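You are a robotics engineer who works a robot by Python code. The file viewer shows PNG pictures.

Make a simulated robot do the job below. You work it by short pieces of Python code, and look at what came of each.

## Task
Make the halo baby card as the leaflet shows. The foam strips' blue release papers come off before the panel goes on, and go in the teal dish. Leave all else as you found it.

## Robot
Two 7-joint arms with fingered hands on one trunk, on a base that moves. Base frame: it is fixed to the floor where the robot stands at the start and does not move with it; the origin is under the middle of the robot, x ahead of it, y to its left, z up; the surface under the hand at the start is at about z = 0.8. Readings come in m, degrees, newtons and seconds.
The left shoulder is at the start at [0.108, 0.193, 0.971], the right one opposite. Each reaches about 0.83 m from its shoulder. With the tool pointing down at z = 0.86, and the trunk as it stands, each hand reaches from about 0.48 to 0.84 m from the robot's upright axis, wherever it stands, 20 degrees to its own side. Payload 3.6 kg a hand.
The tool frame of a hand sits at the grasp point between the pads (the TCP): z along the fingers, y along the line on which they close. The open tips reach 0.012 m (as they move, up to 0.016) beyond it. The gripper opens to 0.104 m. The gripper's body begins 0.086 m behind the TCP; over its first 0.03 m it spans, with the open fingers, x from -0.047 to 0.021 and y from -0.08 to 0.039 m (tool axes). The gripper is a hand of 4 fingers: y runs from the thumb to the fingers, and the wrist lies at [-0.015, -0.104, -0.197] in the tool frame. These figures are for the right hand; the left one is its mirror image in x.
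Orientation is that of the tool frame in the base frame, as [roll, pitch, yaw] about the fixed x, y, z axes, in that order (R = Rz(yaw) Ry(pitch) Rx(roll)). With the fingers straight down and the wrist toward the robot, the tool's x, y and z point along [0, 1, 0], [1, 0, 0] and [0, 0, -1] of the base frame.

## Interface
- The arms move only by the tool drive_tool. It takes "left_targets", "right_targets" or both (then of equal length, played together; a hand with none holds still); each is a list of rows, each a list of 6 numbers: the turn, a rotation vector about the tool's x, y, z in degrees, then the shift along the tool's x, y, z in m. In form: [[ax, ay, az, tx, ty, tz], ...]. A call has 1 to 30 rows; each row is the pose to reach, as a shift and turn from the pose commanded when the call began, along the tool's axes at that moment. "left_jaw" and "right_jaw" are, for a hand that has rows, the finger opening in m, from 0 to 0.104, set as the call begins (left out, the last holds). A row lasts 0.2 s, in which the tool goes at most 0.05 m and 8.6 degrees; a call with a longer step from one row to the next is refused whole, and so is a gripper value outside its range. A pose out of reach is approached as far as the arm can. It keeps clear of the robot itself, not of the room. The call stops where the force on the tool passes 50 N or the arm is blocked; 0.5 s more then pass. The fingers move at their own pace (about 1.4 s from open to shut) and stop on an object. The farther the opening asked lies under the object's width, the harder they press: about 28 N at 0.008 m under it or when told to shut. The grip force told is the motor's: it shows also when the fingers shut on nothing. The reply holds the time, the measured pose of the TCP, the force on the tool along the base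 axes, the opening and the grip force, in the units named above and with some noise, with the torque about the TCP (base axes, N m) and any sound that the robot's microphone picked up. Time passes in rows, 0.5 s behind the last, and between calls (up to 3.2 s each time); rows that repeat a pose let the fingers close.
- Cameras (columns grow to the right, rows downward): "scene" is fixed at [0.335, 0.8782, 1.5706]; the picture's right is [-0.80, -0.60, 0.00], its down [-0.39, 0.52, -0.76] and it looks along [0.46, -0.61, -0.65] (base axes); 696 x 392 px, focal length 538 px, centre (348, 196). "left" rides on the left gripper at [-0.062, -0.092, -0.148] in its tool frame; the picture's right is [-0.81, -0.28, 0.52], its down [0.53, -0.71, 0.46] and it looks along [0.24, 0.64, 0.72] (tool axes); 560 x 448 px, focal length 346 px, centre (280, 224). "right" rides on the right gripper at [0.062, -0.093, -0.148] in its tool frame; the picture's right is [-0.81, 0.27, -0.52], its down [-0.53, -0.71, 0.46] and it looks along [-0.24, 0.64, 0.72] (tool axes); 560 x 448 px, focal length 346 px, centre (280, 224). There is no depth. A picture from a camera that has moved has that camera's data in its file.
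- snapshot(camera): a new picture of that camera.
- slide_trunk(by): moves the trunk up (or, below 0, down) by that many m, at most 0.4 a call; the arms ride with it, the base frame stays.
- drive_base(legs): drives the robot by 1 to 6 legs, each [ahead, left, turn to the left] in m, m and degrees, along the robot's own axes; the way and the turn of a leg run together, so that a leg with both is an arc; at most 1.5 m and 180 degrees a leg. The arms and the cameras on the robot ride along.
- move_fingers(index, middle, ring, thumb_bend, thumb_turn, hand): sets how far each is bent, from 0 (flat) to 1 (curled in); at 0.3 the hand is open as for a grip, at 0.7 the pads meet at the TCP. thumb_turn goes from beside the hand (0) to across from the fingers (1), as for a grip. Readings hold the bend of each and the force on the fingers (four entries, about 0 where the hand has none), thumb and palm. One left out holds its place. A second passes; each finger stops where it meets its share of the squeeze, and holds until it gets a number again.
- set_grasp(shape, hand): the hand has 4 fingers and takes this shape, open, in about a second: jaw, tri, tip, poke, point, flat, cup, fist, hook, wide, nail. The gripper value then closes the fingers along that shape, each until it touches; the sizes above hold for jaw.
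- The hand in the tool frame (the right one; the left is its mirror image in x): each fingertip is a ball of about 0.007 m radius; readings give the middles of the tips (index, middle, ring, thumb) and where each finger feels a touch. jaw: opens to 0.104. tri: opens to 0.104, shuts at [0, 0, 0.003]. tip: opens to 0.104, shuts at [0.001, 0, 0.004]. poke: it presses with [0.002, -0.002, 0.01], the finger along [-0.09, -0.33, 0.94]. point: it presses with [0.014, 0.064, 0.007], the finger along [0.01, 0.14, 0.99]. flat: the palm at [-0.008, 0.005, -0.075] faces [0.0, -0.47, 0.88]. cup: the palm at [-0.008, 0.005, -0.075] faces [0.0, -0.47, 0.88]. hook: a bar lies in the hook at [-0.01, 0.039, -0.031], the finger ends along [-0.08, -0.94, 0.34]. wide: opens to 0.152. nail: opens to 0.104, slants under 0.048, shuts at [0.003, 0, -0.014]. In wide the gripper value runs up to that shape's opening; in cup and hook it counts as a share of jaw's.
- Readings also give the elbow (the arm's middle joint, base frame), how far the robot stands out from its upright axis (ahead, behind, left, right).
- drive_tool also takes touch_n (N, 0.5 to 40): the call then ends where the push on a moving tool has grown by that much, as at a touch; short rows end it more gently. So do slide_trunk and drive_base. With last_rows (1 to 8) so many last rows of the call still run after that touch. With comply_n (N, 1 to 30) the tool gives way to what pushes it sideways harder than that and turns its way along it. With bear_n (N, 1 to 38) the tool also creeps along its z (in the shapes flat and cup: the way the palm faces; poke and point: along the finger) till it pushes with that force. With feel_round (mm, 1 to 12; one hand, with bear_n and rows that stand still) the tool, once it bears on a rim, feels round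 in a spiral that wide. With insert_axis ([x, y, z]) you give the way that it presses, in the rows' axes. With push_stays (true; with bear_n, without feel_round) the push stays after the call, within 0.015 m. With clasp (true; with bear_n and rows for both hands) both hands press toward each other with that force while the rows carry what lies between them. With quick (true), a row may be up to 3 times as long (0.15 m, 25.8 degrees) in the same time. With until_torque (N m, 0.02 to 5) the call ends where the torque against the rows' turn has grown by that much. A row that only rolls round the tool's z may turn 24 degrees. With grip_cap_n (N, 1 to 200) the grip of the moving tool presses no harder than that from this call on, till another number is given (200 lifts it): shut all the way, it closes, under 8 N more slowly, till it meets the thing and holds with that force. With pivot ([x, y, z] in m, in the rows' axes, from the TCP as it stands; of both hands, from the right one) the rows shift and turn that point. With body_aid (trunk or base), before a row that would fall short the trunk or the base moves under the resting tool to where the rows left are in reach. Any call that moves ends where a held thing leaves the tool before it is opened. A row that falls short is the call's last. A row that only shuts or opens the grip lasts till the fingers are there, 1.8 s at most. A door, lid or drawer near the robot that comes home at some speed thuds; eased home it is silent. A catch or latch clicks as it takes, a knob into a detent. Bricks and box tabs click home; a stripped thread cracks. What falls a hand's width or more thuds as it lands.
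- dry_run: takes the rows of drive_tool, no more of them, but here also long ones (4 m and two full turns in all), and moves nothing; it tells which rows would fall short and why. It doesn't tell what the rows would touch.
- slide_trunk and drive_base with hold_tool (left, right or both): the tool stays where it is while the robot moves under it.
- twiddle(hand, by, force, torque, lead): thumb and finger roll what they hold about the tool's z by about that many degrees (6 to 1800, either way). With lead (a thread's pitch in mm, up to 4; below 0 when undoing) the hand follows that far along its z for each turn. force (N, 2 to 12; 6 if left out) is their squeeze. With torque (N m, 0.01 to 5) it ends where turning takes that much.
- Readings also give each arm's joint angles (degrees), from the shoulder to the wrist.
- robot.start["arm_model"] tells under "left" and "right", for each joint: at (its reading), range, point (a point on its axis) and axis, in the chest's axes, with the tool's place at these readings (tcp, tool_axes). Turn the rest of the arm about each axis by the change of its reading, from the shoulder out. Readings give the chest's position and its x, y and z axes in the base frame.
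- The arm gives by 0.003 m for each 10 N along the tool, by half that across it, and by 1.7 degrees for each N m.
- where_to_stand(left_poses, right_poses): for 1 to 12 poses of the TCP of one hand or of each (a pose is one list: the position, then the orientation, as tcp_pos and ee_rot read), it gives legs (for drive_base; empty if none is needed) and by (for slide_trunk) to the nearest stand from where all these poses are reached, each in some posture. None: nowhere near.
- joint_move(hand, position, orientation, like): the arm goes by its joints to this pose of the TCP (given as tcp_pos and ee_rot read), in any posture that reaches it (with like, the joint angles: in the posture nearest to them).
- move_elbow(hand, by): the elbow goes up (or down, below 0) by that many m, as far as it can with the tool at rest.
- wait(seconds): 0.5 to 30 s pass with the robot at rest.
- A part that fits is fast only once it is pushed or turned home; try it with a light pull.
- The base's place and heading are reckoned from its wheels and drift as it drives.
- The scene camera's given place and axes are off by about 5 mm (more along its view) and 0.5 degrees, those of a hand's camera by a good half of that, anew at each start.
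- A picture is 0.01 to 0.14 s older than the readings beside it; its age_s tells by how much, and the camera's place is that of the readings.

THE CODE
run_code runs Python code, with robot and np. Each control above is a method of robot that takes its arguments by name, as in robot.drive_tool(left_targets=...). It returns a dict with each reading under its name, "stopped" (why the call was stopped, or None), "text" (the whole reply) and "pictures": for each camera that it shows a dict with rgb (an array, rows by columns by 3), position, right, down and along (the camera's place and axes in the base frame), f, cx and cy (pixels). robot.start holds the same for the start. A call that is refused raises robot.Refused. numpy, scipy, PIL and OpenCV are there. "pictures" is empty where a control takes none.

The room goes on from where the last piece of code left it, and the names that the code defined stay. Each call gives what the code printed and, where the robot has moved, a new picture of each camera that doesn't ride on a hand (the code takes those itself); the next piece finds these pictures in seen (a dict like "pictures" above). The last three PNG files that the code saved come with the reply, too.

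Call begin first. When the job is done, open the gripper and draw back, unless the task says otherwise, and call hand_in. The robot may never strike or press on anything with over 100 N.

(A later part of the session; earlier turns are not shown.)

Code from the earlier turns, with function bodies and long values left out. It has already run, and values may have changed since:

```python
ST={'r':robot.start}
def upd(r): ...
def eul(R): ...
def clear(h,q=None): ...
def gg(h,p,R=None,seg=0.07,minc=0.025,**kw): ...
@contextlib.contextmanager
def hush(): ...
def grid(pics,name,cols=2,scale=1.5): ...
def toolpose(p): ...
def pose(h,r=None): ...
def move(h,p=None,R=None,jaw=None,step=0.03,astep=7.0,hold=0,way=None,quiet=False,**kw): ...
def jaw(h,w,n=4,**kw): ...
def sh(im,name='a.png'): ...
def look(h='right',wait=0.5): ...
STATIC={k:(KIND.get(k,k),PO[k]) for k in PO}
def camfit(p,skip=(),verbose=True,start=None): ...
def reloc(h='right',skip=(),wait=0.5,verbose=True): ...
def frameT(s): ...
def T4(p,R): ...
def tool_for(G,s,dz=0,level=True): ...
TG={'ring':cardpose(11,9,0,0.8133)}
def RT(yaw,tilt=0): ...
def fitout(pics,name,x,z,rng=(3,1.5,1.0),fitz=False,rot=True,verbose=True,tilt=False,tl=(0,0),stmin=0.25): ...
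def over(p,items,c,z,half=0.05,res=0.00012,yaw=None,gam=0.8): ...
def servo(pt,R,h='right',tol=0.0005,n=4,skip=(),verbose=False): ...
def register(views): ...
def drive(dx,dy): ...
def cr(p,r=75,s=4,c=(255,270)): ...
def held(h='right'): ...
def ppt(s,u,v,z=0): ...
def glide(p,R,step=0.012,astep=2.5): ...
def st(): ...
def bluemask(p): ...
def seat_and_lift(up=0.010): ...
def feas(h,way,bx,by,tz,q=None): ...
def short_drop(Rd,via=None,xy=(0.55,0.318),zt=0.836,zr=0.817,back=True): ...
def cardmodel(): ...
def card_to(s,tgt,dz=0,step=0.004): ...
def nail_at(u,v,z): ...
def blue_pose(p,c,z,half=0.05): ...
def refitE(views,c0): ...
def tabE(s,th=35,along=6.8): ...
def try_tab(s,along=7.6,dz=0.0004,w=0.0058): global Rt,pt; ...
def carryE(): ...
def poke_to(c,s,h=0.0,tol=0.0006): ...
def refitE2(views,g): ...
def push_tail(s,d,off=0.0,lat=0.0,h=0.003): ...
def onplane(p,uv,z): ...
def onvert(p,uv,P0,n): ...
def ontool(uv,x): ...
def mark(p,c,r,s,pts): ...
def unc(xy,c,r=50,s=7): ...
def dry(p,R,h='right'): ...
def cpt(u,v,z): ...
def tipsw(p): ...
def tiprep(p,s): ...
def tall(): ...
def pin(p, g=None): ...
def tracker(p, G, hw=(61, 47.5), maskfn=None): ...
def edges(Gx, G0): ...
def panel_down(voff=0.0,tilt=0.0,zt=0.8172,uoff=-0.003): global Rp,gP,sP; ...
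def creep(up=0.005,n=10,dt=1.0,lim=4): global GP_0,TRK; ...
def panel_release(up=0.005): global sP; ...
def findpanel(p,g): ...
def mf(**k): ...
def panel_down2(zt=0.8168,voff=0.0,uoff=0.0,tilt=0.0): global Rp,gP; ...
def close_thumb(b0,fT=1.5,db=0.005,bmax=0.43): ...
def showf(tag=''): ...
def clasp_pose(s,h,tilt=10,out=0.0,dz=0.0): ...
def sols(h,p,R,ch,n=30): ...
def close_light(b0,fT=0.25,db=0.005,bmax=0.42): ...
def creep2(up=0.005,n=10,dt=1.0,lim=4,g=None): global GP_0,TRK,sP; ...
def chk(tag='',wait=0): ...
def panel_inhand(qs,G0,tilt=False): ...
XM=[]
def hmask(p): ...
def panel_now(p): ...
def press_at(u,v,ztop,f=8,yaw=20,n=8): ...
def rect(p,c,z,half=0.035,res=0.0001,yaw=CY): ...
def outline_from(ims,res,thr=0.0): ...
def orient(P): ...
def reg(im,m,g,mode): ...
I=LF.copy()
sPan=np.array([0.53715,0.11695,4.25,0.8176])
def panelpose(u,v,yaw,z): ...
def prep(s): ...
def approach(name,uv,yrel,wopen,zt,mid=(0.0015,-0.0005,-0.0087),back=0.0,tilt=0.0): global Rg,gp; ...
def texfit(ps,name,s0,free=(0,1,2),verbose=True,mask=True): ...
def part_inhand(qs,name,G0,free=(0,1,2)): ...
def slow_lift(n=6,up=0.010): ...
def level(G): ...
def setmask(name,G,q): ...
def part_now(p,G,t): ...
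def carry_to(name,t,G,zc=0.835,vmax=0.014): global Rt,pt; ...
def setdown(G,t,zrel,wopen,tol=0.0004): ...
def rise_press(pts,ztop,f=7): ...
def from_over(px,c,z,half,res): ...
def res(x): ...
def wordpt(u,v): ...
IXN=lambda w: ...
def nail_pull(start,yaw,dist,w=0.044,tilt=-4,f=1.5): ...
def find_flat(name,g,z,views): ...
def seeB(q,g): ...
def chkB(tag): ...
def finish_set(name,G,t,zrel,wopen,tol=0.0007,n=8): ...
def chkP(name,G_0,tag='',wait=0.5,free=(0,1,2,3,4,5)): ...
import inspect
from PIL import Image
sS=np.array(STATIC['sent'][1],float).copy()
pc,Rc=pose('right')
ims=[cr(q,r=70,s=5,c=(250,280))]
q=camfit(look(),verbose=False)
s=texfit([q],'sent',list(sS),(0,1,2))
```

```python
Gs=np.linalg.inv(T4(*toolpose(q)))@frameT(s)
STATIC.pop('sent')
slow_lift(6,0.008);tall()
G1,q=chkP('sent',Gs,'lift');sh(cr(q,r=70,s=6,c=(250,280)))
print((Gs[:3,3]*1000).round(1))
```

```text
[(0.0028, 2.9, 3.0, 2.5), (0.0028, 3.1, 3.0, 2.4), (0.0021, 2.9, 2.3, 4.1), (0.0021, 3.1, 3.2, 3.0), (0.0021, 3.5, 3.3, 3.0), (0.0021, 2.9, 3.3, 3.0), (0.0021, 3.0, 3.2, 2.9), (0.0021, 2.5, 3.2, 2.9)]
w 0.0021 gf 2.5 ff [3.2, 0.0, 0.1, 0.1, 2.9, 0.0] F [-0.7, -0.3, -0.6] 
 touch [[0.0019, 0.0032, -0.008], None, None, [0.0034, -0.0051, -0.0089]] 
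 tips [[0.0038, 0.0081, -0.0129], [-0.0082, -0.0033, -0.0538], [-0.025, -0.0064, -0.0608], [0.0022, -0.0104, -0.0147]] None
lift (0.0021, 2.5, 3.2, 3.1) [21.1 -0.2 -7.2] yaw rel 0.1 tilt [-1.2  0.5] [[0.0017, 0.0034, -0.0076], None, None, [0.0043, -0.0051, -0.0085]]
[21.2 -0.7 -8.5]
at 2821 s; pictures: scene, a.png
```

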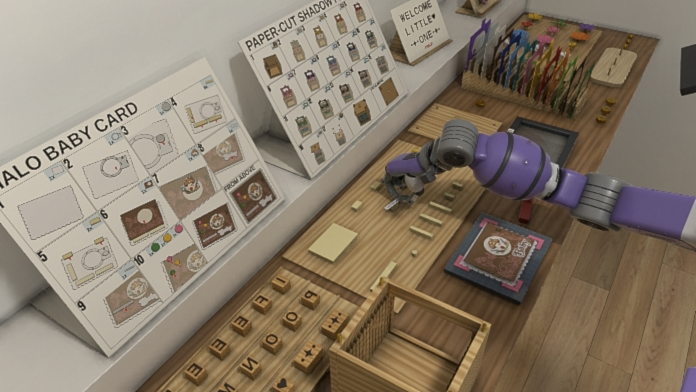

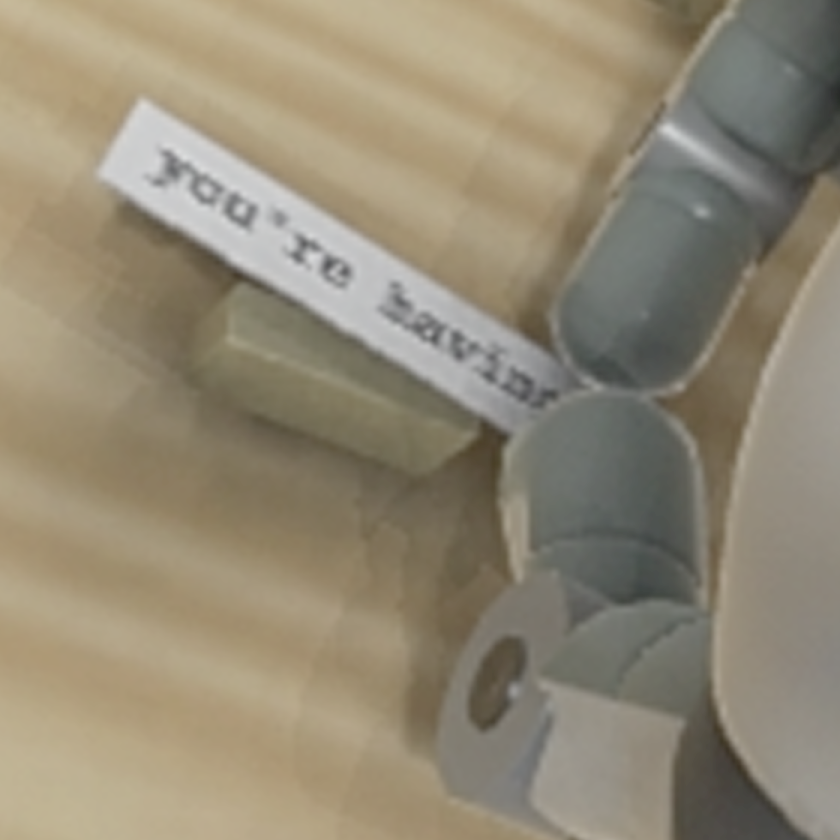

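```python
pc,Rc=pose('right')
G2,q=chkP('sent',G1,'wait',wait=3.0)
for d in ([0.004,0,0.003],[-0.004,0,0],[0,0.004,0.003],[0,0,0]):
    glide(pc+d,Rc,step=0.006)
G3,q=chkP('sent',G2,'shake',wait=0.5)
G4,q2=chkP('sent',G3,'wait',wait=3.0);sh(cr(q2,r=70,s=6,c=(250,280)));tall()
```

```text
wait (0.002, 3.1, 4.3, 3.9) [21.3 -0.2 -7.8] yaw rel -0.7 tilt [-2.4  1.1] [[0.0019, 0.0024, -0.0081], None, None, [0.0051, -0.0054, -0.0094]]
shake (0.002, 3.3, 4.5, 3.9) [21.3  0.  -7.6] yaw rel -1.0 tilt [-2.1  1.6] [[0.0019, 0.0026, -0.0078], None, None, [0.0055, -0.005, -0.009]]
wait (0.002, 3.3, 4.4, 3.9) [21.3  0.2 -7.4] yaw rel -1.5 tilt [-1.5  1.7] [[0.0024, 0.0033, -0.0081], None, None, [0.0052, -0.0045, -0.0089]]
w 0.002 gf 3.3 ff [4.4, 0.0, 0.0, 0.1, 3.9, 0.1] F [0.4, -0.1, 0.4] 
 touch [[0.0024, 0.0033, -0.0081], None, None, [0.0052, -0.0045, -0.0089]] 
 tips [[0.0038, 0.0081, -0.0129], [-0.0082, -0.0033, -0.0538], [-0.025, -0.0064, -0.0608], [0.003, -0.0099, -0.0151]] None
at 2830 s; pictures: scene, a.png
```

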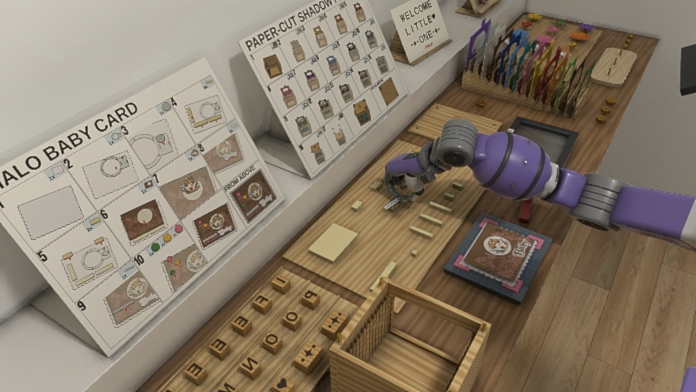

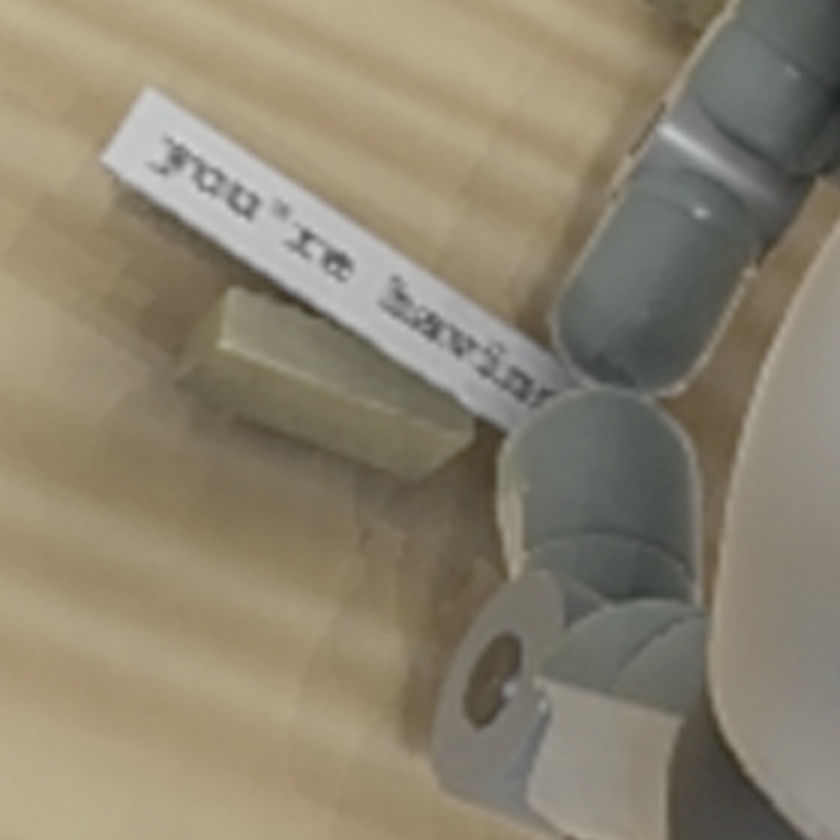

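```python
def Gfit(q,name,G0,zt=-0.0085):
    Tt=T4(*toolpose(q));G0=G0.copy();G0[2,3]=zt;W=Tt@G0
    XMs=list(XM);XM[:]=[]
    with hush(): s=texfit([q],name,[W[0,3],W[1,3],np.degrees(np.arctan2(W[1,1],W[0,1])),W[2,3]],(0,1,2))
    XM[:]=XMs
    G=np.linalg.inv(Tt)@frameT(s);print('G',(G[:3,3]*1000).round(1),'yaw rel %.1f'%(s[2]-eul(toolpose(q)[1])[2]+90),st());return G
Gs=Gfit(q2,'sent',G4)
TG['sent']=np.array(panelpose(-31,-30,0,0.8186));print(TG['sent'])
q=carry_to('sent','sent',Gs,zc=0.832,vmax=0.014);print(held());tall()
G5,q=chkP('sent',Gs,'over',wait=0);Gs=Gfit(q,'sent',Gs)
sh(np.array(Image.fromarray(q['rgb']).resize((1120,896),Image.LANCZOS)))
```

```text
G [21.4 -0.6 -8.5] yaw rel -2.6 (0.002, 3.3, 4.4, 3.9)
[0.5049 0.1456 4.25   0.8186]
[0.5081 0.1244 0.8101] 6.82184135460183
(0.002, 2.8, 4.6, 4.4)
False
w 0.002 gf 2.6 ff [4.4, 0.0, 0.0, 0.0, 4.4, 0.0] F [0.1, -0.3, 0.5] 
 touch [[0.0024, 0.0038, -0.0079], None, None, [0.0052, -0.0053, -0.0081]] 
 tips [[0.0038, 0.0081, -0.0129], [-0.0082, -0.0033, -0.0538], [-0.025, -0.0064, -0.0608], [0.003, -0.0099, -0.0151]] None
over (0.002, 2.6, 4.4, 4.4) [21.3  0.3 -7.4] yaw rel -2.4 tilt [-0.6 -1.9] [[0.0024, 0.0038, -0.0079], None, None, [0.0052, -0.0053, -0.0081]]
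G [21.4 -0.4 -8.5] yaw rel -2.7 (0.002, 2.6, 4.4, 4.4)
at 2837 s; pictures: scene, a.png
```

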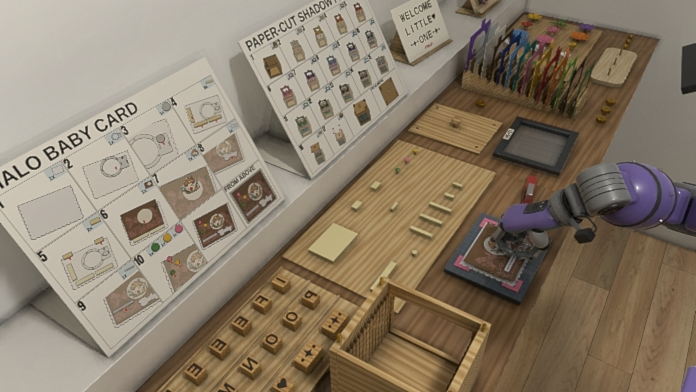

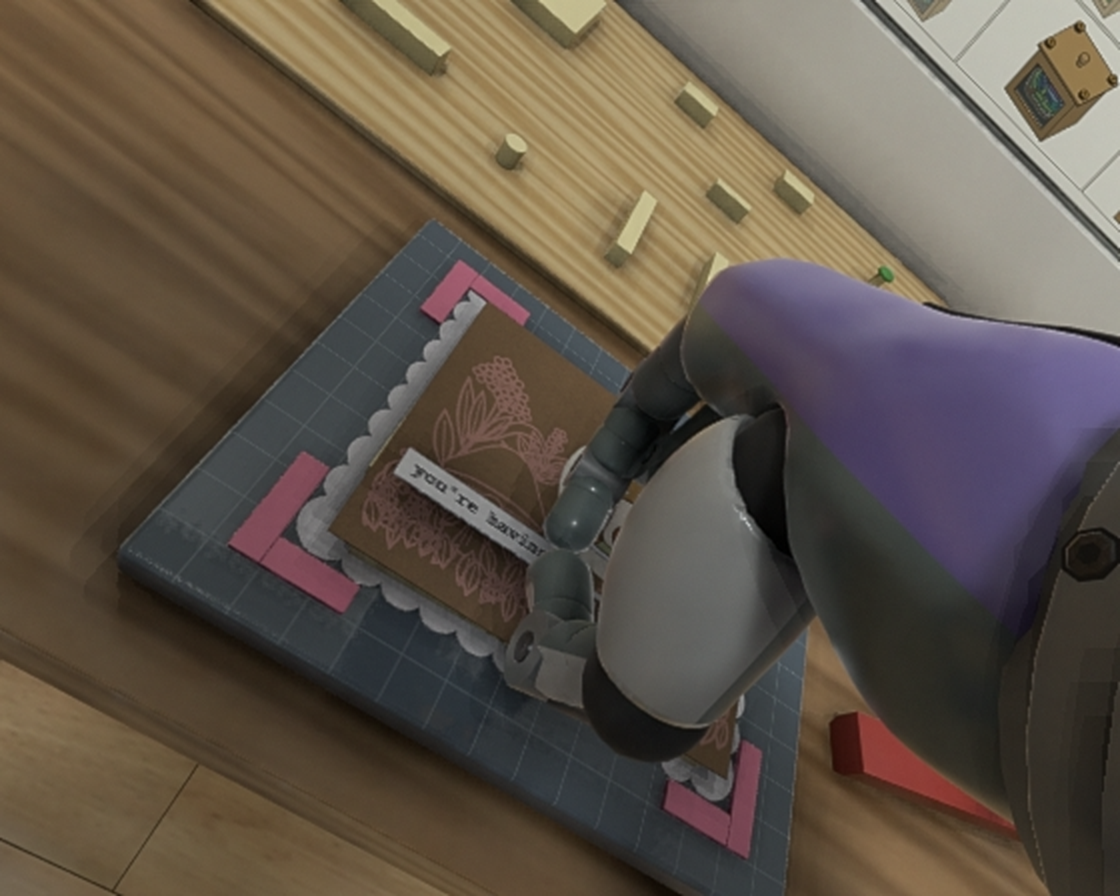

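```python
setmask('sent',Gs,q)
p=reloc();d,dy=part_now(p,Gs,'sent')
pt,Rt=tool_for(Gs,TG['sent']);y=eul(Rt)[2]-90;Rt=RT(y);pt=TG['sent'][[0,1,3]]-Rt@Gs[:3,3];print(pt,y)
move('right',[pt[0],pt[1],0.816],Rt,step=0.003,quiet=True)
p=reloc();Gs=Gfit(p,'sent',Gs);d,dy=part_now(p,Gs,'sent');tall()
sh(cr(p,r=110,s=4,c=(250,280)))
```

```text
camfit n 765 d [-0.12 -0.46  0.81 -1.95  0.02  0.55] sd [0.15 0.2  0.2 ] tool [0.5074 0.1248 0.823 ] cmd [0.5082 0.1241 0.8225]
u -31.4 v -30.5 yaw -0.1 top 0.8315 | off mm [-0.56  0.37] yaw -0.12
[0.508  0.1244 0.8101] 6.994645819321875
camfit n 787 d [ 0.36 -0.66  0.42 -1.11  0.23 -0.09] sd [0.14 0.18 0.18] tool [0.5074 0.125  0.8157] cmd [0.508  0.1244 0.816 ]
G [21.4 -0.4 -8.5] yaw rel -2.8 (0.002, 3.0, 4.6, 4.4)
u -31.6 v -30.5 yaw -0.1 top 0.8242 | off mm [-0.51  0.55] yaw -0.13
w 0.002 gf 3.0 ff [4.6, 0.1, 0.0, 0.0, 4.4, 0.0] F [-1.8, -0.4, 0.1] 
 touch [[0.0017, 0.0033, -0.008], None, None, [0.0053, -0.0049, -0.0082]] 
 tips [[0.0038, 0.0081, -0.0129], [-0.0082, -0.0033, -0.0538], [-0.025, -0.0064, -0.0608], [0.003, -0.0099, -0.0151]] None
at 2839 s; pictures: scene, a.png
```

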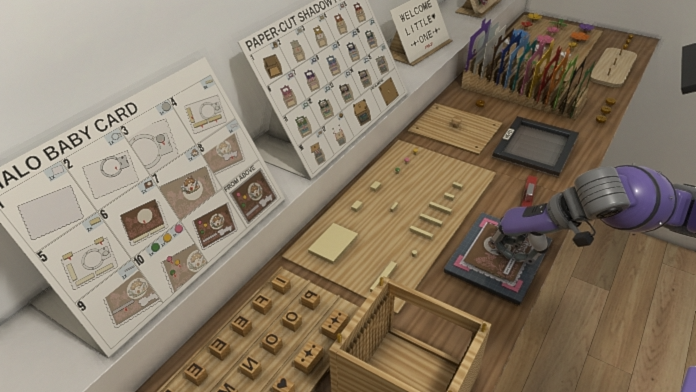

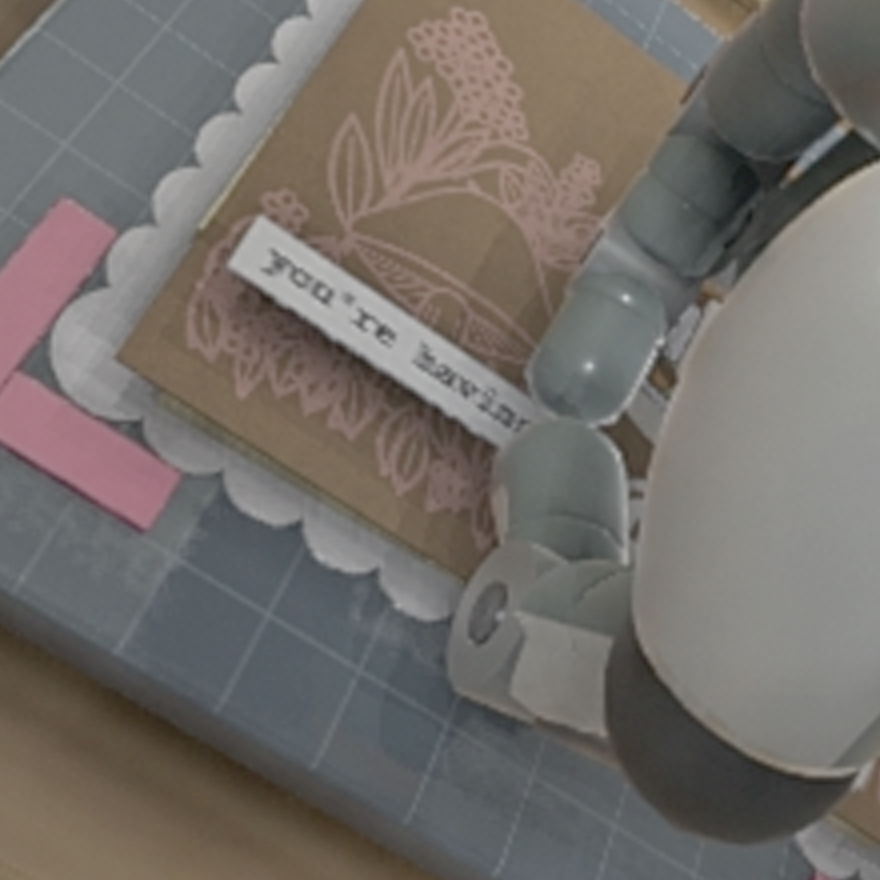

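```python
pc,Rc=pose('right')
for z in (0.8148,0.8140,0.8134):
    r=move('right',[pt[0],pt[1],z],Rt,quiet=True);r=upd(robot.wait(seconds=0.5));print('z %.4f'%z,r['right_mean force'],r['right_finger forces'],r.get('right_touch'))
    if r['right_mean force'][2]>0.9: print('contact');break
ok=finish_set('sent',Gs,'sent',0.8128,0.013,tol=0.0006);print(ok)
q=look();sh(cr(q,r=110,s=4,c=(250,280)));tall()
```

```text
z 0.8148 [-0.06, -0.12, -0.25] [4.5, 0.0, 0.0, 0.0, 4.4, 0.0] [[0.0021, 0.0025, -0.0085], None, None, [0.005, -0.0054, -0.0079]]
z 0.8140 [-0.04, 0.41, 0.06] [4.4, 0.0, 0.0, 0.0, 4.4, 0.1] [[0.002, 0.0031, -0.0081], None, None, [0.0054, -0.0045, -0.008]]
z 0.8134 [-0.28, 0.04, 0.33] [4.3, 0.1, 0.0, 0.0, 4.4, 0.0] [[0.0019, 0.0029, -0.0076], None, None, [0.0041, -0.0049, -0.0079]]
u -30.1 v -30.0 yaw -0.1 top 0.8217 | off mm [ 0.02 -0.91] yaw -0.14
u -30.1 v -30.0 yaw -0.1 top 0.8218 | off mm [ 0.03 -0.9 ] yaw -0.13
u -31.3 v -30.3 yaw -0.1 top 0.8210 | off mm [-0.3   0.31] yaw -0.14
opened (0.0133, 0.0, 0.0, 0.1) []
True
w 0.0133 gf 0.2 ff [0.0, 0.0, 0.0, 0.0, 0.0, 0.0] F [-1.1, 1.1, -0.3] 
 touch None 
 tips [[0.0033, 0.0134, -0.0136], [-0.0094, -0.004, -0.0466], [-0.0248, -0.0071, -0.0562], [0.003, -0.0141, -0.0152]] None
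at 2847 s; pictures: scene, a.png
```

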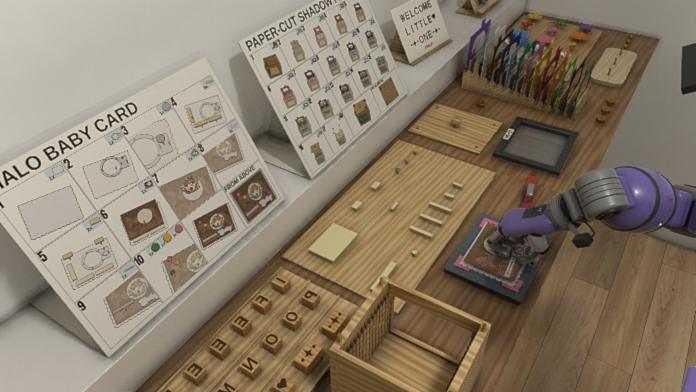

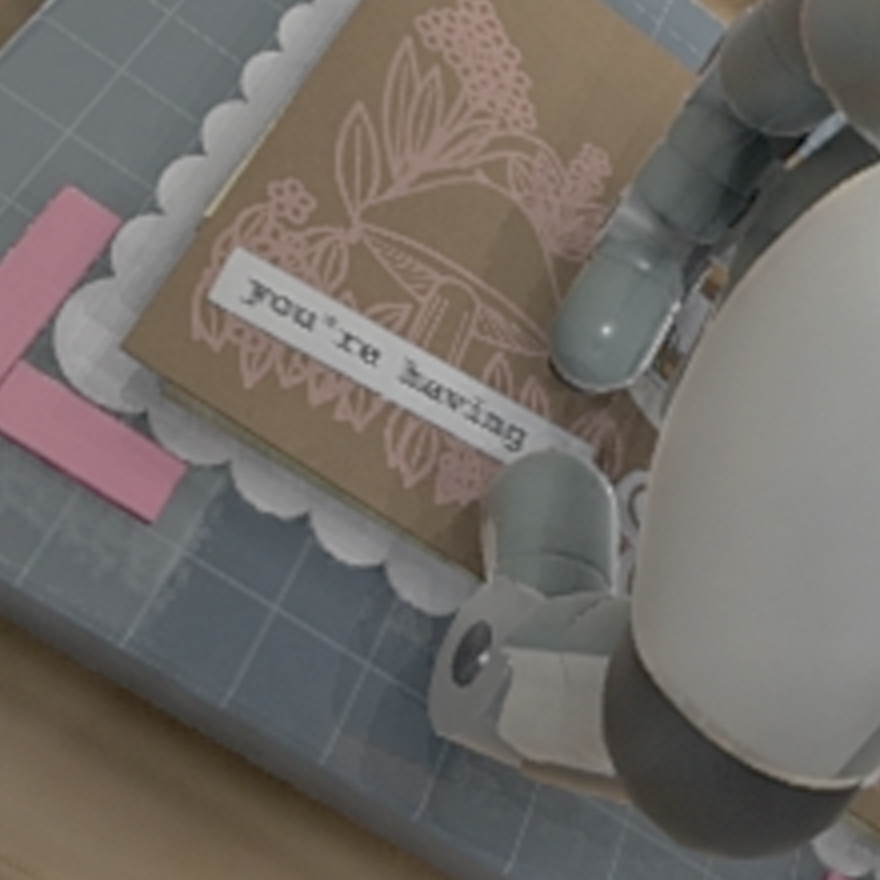

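```python
q=camfit(q);XM[:]=[]
s=texfit([q],'sent',list(TG['sent']),(0,1,2));print(prep(s))
STATIC['sent']=('sent',np.array(s[:4]));print(STATIC['baby'])
pc,Rc=pose('right');move('right',pc+[0,0,0.004],Rc,step=0.002,quiet=True);move('right',pc+[0,-0.0,0.03],Rc,step=0.01,quiet=True)
p=reloc();s=texfit([p],'sent',list(TG['sent']),(0,1,2));print(prep(s));sh(cr(p,r=110,s=4,c=(230,280)))
```

```text
camfit n 787 d [ 0.09 -0.51  0.93 -1.36  0.12 -0.26] sd [0.13 0.18 0.18] tool [0.5077 0.1247 0.8125] cmd [0.5076 0.1247 0.8125]
tex sent [0.5096 0.1428 9.5496 0.8186 0.     0.    ] rms 0.45 n 5780
u -27.8 v -25.5 yaw 5.3
('baby', array([ 0.5064,  0.0868, 32.7966,  0.8186]))
camfit n 847 d [ 0.7  -0.55 -0.16 -1.82  0.25 -0.07] sd [0.17 0.23 0.22] tool [0.5075 0.1258 0.8429] cmd [0.5076 0.1248 0.8428]
tex sent [0.5091 0.1465 9.3293 0.8186 0.     0.    ] rms 0.45 n 5619
u -31.6 v -25.8 yaw 5.1
at 2849 s; pictures: scene, a.png
```

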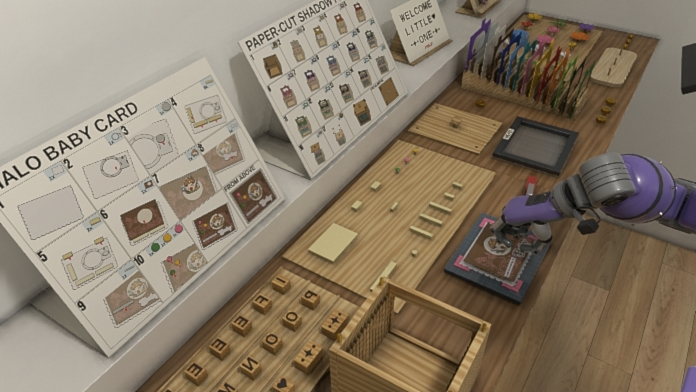

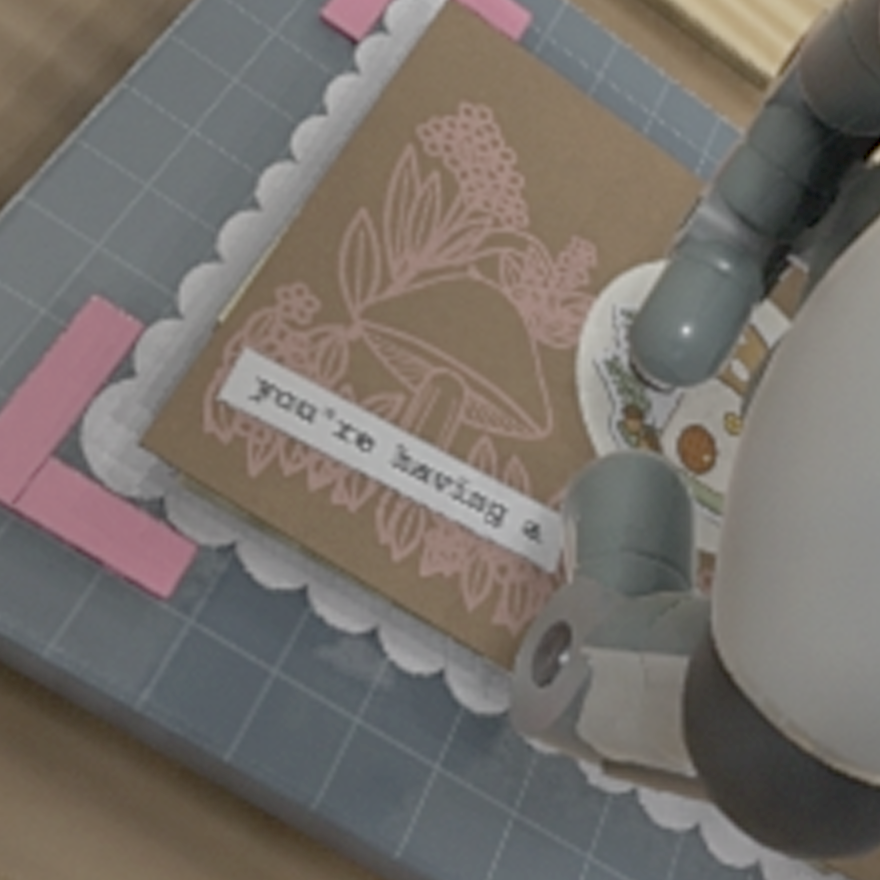

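```python
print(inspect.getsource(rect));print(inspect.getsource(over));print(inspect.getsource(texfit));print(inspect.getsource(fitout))
I=rect(p,[sPan[0],sPan[1],sPan[2]],0.8186,half=0.07,res=0.00014)
print(I.shape)
sh(np.clip(255*(I/255.)**0.7,0,255).astype(np.uint8))
```

```text
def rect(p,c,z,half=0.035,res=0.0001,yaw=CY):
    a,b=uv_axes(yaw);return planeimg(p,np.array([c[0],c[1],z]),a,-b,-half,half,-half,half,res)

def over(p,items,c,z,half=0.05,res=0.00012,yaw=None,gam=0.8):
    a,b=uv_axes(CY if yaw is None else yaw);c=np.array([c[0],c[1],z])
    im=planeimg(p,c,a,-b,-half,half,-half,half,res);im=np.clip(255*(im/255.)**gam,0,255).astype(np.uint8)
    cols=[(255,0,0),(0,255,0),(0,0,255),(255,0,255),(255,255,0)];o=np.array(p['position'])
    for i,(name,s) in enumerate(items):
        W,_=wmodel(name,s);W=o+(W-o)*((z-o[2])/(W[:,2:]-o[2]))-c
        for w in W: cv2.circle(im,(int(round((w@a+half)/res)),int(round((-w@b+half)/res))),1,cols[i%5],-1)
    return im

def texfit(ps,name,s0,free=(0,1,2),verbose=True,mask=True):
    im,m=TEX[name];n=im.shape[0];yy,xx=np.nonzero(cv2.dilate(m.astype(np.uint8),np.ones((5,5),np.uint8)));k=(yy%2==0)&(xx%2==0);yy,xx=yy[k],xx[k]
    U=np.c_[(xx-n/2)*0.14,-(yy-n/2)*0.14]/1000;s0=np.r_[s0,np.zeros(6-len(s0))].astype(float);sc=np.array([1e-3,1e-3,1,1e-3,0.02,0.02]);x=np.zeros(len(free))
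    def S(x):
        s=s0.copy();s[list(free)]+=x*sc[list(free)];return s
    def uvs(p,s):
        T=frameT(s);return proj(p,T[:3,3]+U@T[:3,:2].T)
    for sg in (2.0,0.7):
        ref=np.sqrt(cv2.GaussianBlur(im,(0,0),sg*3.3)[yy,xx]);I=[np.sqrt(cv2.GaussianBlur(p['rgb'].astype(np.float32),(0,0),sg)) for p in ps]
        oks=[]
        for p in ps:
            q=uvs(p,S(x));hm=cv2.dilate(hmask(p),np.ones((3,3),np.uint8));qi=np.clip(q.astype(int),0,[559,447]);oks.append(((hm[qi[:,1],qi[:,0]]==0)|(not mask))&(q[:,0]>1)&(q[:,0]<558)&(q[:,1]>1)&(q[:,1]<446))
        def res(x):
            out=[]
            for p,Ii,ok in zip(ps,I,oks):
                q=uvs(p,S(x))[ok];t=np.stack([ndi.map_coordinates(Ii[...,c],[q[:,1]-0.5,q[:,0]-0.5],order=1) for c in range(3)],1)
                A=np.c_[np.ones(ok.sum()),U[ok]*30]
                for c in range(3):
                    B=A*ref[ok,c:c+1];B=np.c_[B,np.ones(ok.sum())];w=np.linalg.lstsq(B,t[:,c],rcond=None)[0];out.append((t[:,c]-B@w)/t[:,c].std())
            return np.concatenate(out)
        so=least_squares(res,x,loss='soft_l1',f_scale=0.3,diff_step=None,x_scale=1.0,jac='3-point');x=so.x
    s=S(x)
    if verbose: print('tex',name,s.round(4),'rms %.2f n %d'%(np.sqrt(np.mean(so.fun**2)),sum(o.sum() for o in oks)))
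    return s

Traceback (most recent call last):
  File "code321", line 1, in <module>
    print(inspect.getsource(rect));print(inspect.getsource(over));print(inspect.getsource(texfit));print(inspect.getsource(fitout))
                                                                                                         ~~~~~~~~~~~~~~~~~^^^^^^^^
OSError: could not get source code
at 2849 s; pictures: none, as the robot has not moved
```

```python
I=over(p,[('sent',TG['sent'])],[sPan[0],sPan[1]],0.8186,half=0.07,res=0.00014,yaw=sPan[2])
sh(I)
best=[]
for g in [(-31,-30,3),(-31,-29,5),(-31,-28,5),(-30,-28,3)]:
    s=texfit([p],'sent',list(panelpose(*g,0.8186)),(0,1,2));print(prep(s))
```

```text
tex sent [0.5091 0.1465 9.3226 0.8186 0.     0.    ] rms 0.45 n 5612
u -31.6 v -25.8 yaw 5.1
tex sent [0.5091 0.1466 9.337  0.8186 0.     0.    ] rms 0.45 n 5604
u -31.6 v -25.8 yaw 5.1
tex sent [0.5091 0.1465 9.336  0.8186 0.     0.    ] rms 0.45 n 5603
u -31.6 v -25.8 yaw 5.1
tex sent [0.5091 0.1465 9.3514 0.8186 0.     0.    ] rms 0.45 n 5584
u -31.6 v -25.8 yaw 5.1
at 2849 s; pictures: a.png
```

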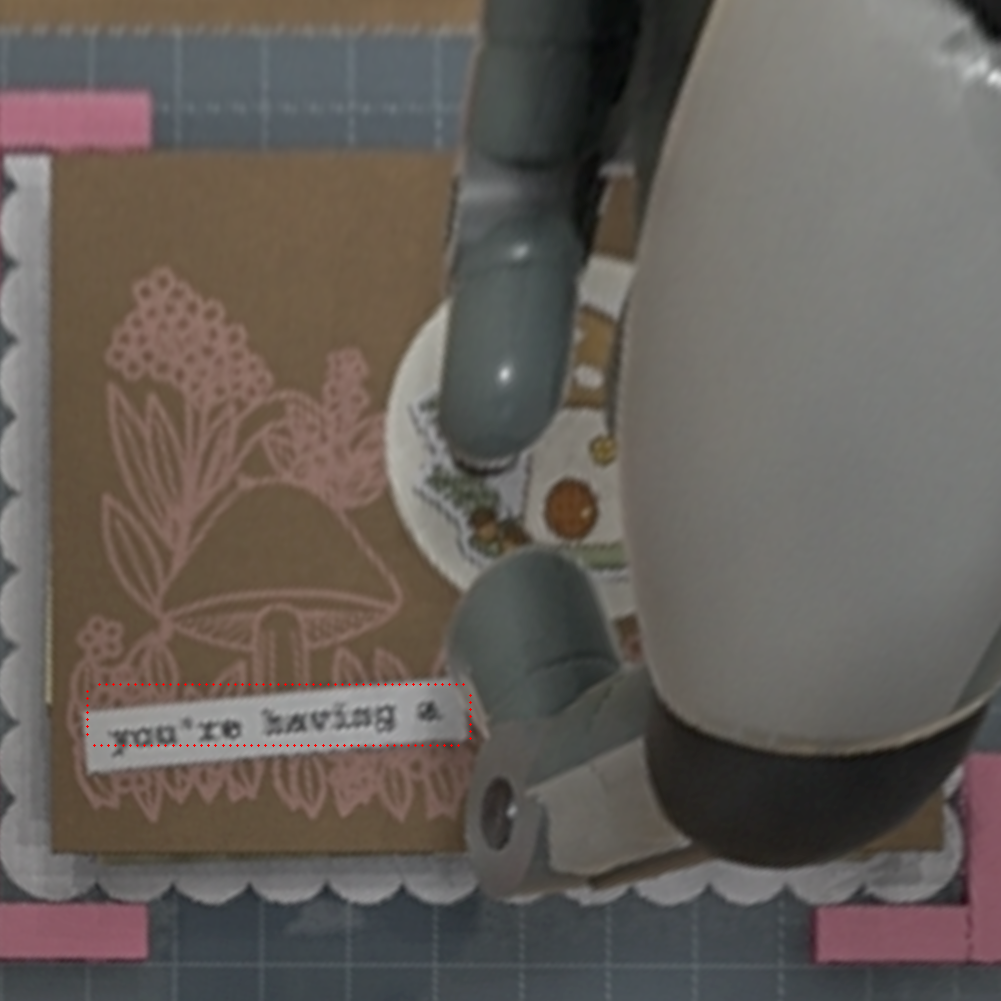

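```python
g=panelpose(-31.3,-31.4,5.1,0.8186)
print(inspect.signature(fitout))
s=fitout([p],'sent',list(g[:3]),0.8186);print(s)
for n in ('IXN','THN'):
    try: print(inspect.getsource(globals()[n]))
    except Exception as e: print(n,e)
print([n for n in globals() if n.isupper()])
```

```text
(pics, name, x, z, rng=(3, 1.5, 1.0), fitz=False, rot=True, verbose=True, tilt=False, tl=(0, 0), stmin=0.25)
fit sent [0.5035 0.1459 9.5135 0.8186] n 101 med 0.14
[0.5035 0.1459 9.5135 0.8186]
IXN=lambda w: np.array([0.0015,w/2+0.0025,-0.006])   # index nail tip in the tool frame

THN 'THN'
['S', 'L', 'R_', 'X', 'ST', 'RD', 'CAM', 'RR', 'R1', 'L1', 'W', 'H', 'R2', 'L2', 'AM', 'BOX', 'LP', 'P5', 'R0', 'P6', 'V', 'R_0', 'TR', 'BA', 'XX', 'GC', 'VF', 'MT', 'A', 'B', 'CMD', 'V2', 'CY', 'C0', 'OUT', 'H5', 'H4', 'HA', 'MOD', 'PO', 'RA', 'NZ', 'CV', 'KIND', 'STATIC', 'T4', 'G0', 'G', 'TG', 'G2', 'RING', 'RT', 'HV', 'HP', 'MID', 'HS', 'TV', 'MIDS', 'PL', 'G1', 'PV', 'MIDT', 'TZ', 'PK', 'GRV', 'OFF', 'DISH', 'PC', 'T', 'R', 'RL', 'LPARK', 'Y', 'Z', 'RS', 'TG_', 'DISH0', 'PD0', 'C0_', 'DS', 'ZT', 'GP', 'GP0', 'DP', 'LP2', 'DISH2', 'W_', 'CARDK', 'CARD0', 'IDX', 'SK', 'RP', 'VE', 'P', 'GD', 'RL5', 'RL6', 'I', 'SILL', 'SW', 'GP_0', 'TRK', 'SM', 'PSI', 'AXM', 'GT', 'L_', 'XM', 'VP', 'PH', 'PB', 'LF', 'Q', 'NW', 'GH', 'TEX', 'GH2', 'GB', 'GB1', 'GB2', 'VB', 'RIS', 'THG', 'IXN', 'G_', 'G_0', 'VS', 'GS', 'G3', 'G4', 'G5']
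at 2849 s; pictures: none, as the robot has not moved
```

```python
sSent=np.array(s);STATIC['sent']=('sent',sSent);print(prep(sSent))
THN=lambda w: np.array([0.003,-(w/2+0.0025),-0.0065])
w=0.03;R=RT(sPan[2],5);P0=ppt(sPan,-51,-41.5);g=np.array([P0[0],P0[1],0.8176])-R@THN(w);print(g)
jaw('right',w,n=4,grip_cap_n=200)
with hush(): assert gg('right',g+[0,0,0.02],R,seg=0.1)
reloc();move('right',g+[0,0,0.006],R,step=0.005,quiet=True);p=servo(g+[0,0,0.0025],R);tall();print(tiprep(p,sPan)[[0,3]])
sh(cr(p,r=110,s=4,c=(260,290)))
```

```text
u -31.4 v -31.4 yaw 5.3
[0.5102 0.1631 0.8126]
Traceback (most recent call last):
  File "code324", line 5, in <module>
    with hush(): assert gg('right',g+[0,0,0.02],R,seg=0.1)
                        ~~^^^^^^^^^^^^^^^^^^^^^^^^^^^^^^^^
AssertionError
at 2851 s; pictures: scene
```

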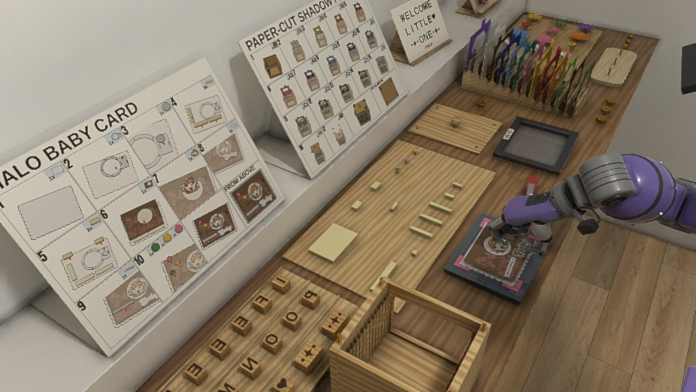

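```python
print(pose('right'))
for yw in (0,4.25,10,15,20,30):
  for tl in (0,5):
    R=RT(yw,tl);g=np.array([P0[0],P0[1],0.8176])-R@THN(0.03);print(yw,tl,dry(g,R))
```

```text
(array([0.5075, 0.1258, 0.8429]), array([[-0.1201,  0.9928, -0.0012],
       [ 0.9928,  0.1201, -0.0007],
       [-0.0005, -0.0013, -1.    ]]))
0 0 every row is in reach
0 5 every row is in reach
4.25 0 every row is in reach
4.25 5 every row is in reach
10 0 every row is in reach
10 5 every row is in reach
15 0 every row is in reach
15 5 every row is in reach
20 0 every row is in reach
20 5 every row is in reach
30 0 every row is in reach
30 5 every row is in reach
at 2851 s; pictures: scene
```

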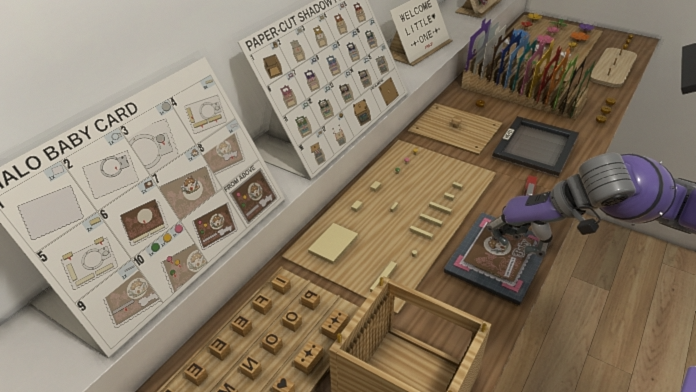

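```python
R=RT(sPan[2],5);g=np.array([P0[0],P0[1],0.8176])-R@THN(0.03)
for dz in (0.03,0.02,0.012,0.006,0): print(dz,dry(g+[0,0,dz],R))
print(ST['r']['right_joints'] if 'right_joints' in ST['r'] else [k for k in ST['r']])
print(clear('right'))
```

```text
0.03 right hand would fall short: row 1 (row 1: joint 4 at its end (1 is at the shoulder); short by 0.019 m and 3.0 degrees; the last pose is in reach with the trunk moved by 0.05 m; with body_aid the robot looks for a place from which the rows are in reach)
0.02 right hand would fall short: row 1 (row 1: joint 4 at its end (1 is at the shoulder); short by 0.017 m and 3.0 degrees; the last pose is in reach with the trunk moved by 0.05 m; with body_aid the robot looks for a place from which the rows are in reach)
0.012 right hand would fall short: row 2 (row 2: joint 4 at its end (1 is at the shoulder); short by 0.01 m and 2.0 degrees; the last pose is in reach with the trunk moved by 0.05 m; with body_aid the robot looks for a place from which the rows are in reach)
0.006 every row is in reach
0 every row is in reach
['stopped', 'text', 'clock', 'left_tcp_pos', 'left_ee_rot', 'left_force', 'left_mean force', 'left_torque', 'left_grip_width', 'left_grip_force', 'left_shape', 'left_bend', 'left_finger forces', 'left_fingertips', 'left_joint angles', 'left_elbow', 'right_tcp_pos', 'right_ee_rot', 'right_force', 'right_mean force', 'right_torque', 'right_grip_width', 'right_grip_force', 'right_shape', 'right_bend', 'right_finger forces', 'right_fingertips', 'right_joint angles', 'right_elbow', "right joints allow a turn about the tool's z of", 'trunk travel left (down, up)', 'robot x, y, heading', 'stands out', 'chest position', 'chest axes', 'pictures']
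0.20497456398275077
at 2851 s; pictures: scene
```

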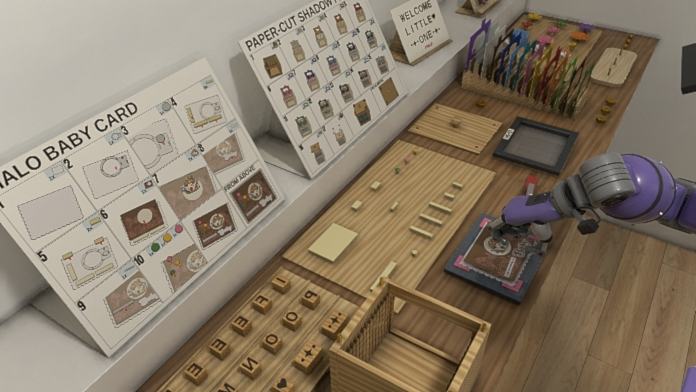

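```python
assert gg('right',[0.56,0.07,0.87],RT(10),seg=0.1)
assert gg('right',[0.60,0.03,0.98],RT(10),seg=0.1)
print(clear('left'),pose('left')[0])
drive(0.0,-0.11)
print(clear('left'),clear('right'),pose('right')[0])
p=register([([0.57,0.06,0.92],RT(10)),([0.58,0.09,0.88],RT(35))])
sh(np.array(Image.fromarray(p['rgb']).resize((1120,896),Image.LANCZOS)))
```

```text
right pos [0.5593, 0.0715, 0.8714] rot [179.9, 0.2, 100.8] F [-1.0, 0.3, -0.9] w 0.0309 gf 0.0 ff [0.1, 0.0, 0.1, 0.0, 0.0, 0.1] el [0.2794, -0.1408, 0.9253] stop None
clear 0.272
right pos [0.5988, 0.0367, 0.9793] rot [179.9, 0.1, 100.7] F [0.1, 0.6, -0.3] w 0.0309 gf 0.0 ff [0.1, 0.0, 0.0, 0.1, 0.0, 0.1] el [0.3336, -0.1273, 0.9813] stop None
clear 0.336
0.29613793173525943 [0.3328 0.9327 1.0909]
[0.0688, 0.1997, 0.6] None
0.30250568630048014 0.43750344901706234 [ 0.599  -0.0774  0.9811]
coarse [-0.002  0.003  0.   ] fine [-2.2  2.4 -0.8] [ 0.14 -0.07 -0.14]
coarse [-0.002  0.002  0.   ] fine [-2.4  2.1 -0.8] [ 0.18 -0.05 -0.19]
OFF [-0.0011  0.0022  0.    ] [ 0.      0.     -0.6176]
camfit n 1450 d [ 1.66 -0.65 -0.71 -0.16  0.19 -0.69] sd [0.21 0.24 0.18] tool [0.5783 0.092  0.88  ] cmd [0.5771 0.0927 0.8806]
at 2861 s; pictures: scene, a.png
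```

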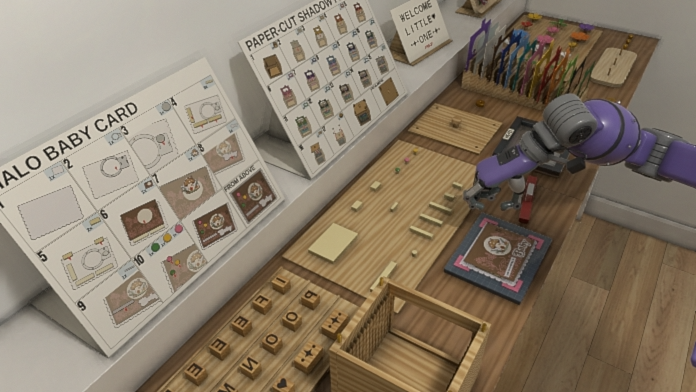

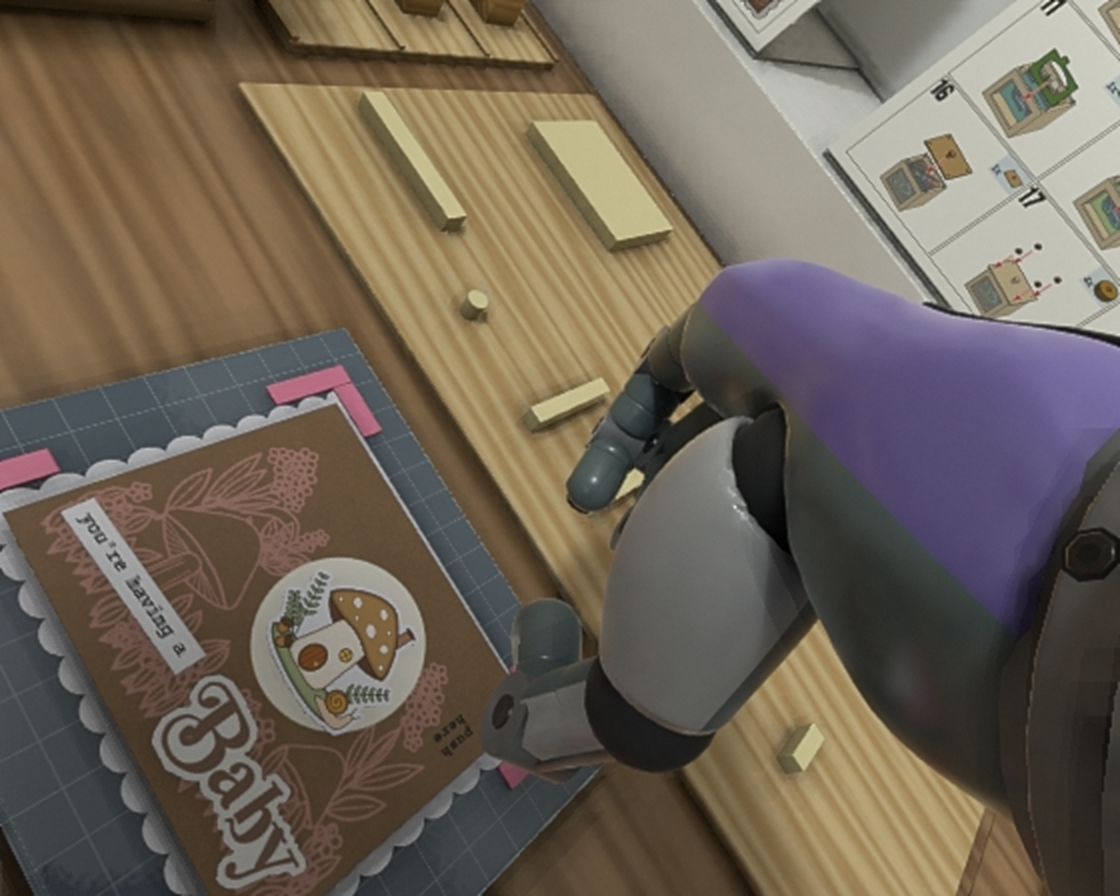

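```python
s=fitout([p],'sent',list(sSent[:3]),0.8186);print(prep(s))
w=0.03;R=RT(sPan[2],5);g=np.array([P0[0],P0[1],0.8176])-R@THN(w)
for dz in (0.03,0.02,0.006,0): print(dz,dry(g+[0,0,dz],R))
for n in ('green','pink','yellow'):
    c=STATIC[n][1];print(n,c,[(yw,dry([c[0],c[1],0.808],RT(yw))[:12]) for yw in (-20,4,20)])
```

```text
fit sent [0.5034 0.1458 9.3596 0.8186] n 118 med 0.21
u -31.3 v -31.5 yaw 5.1
0.03 every row is in reach
0.02 every row is in reach
0.006 every row is in reach
0 every row is in reach
green [0.8406 0.0138 4.     0.817 ] [(-20, 'every row is'), (4, 'every row is'), (20, 'every row is')]
pink [ 0.8438 -0.0311  4.      0.8177] [(-20, 'every row is'), (4, 'every row is'), (20, 'every row is')]
yellow [ 0.8469 -0.0758  4.      0.8177] [(-20, 'every row is'), (4, 'every row is'), (20, 'right hand w')]
at 2861 s; pictures: scene
```

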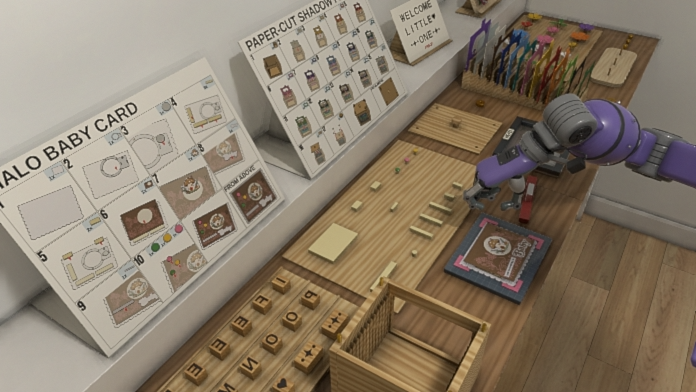

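```python
with hush(): assert gg('right',g+[0,0,0.025],R,seg=0.1)
reloc();move('right',g+[0,0,0.006],R,step=0.005,quiet=True);p=servo(g+[0,0,0.0025],R);tall();print(tiprep(p,sPan)[[0,3]])
sh(cr(p,r=110,s=4,c=(260,290)))
```

```text
camfit n 875 d [ 1.    0.18  0.27 -0.41 -0.79 -0.52] sd [0.18 0.2  0.26] tool [0.5089 0.1625 0.8361] cmd [0.5091 0.1632 0.8373]
servo err mm [ 0.19  0.73 -0.17] its 3
w 0.0309 gf 0.0 ff [0.0, 0.0, 0.1, 0.0, 0.1, 0.0] F [0.1, 0.1, -0.4] 
 touch None 
 tips [[0.0019, 0.0219, -0.0141], [-0.0094, -0.004, -0.0466], [-0.0248, -0.0071, -0.0562], [0.0018, -0.0235, -0.0144]] None
[[-50.6  -2.6  13.3]
 [-50.7 -47.9   9.7]]
at 2869 s; pictures: scene, a.png
```

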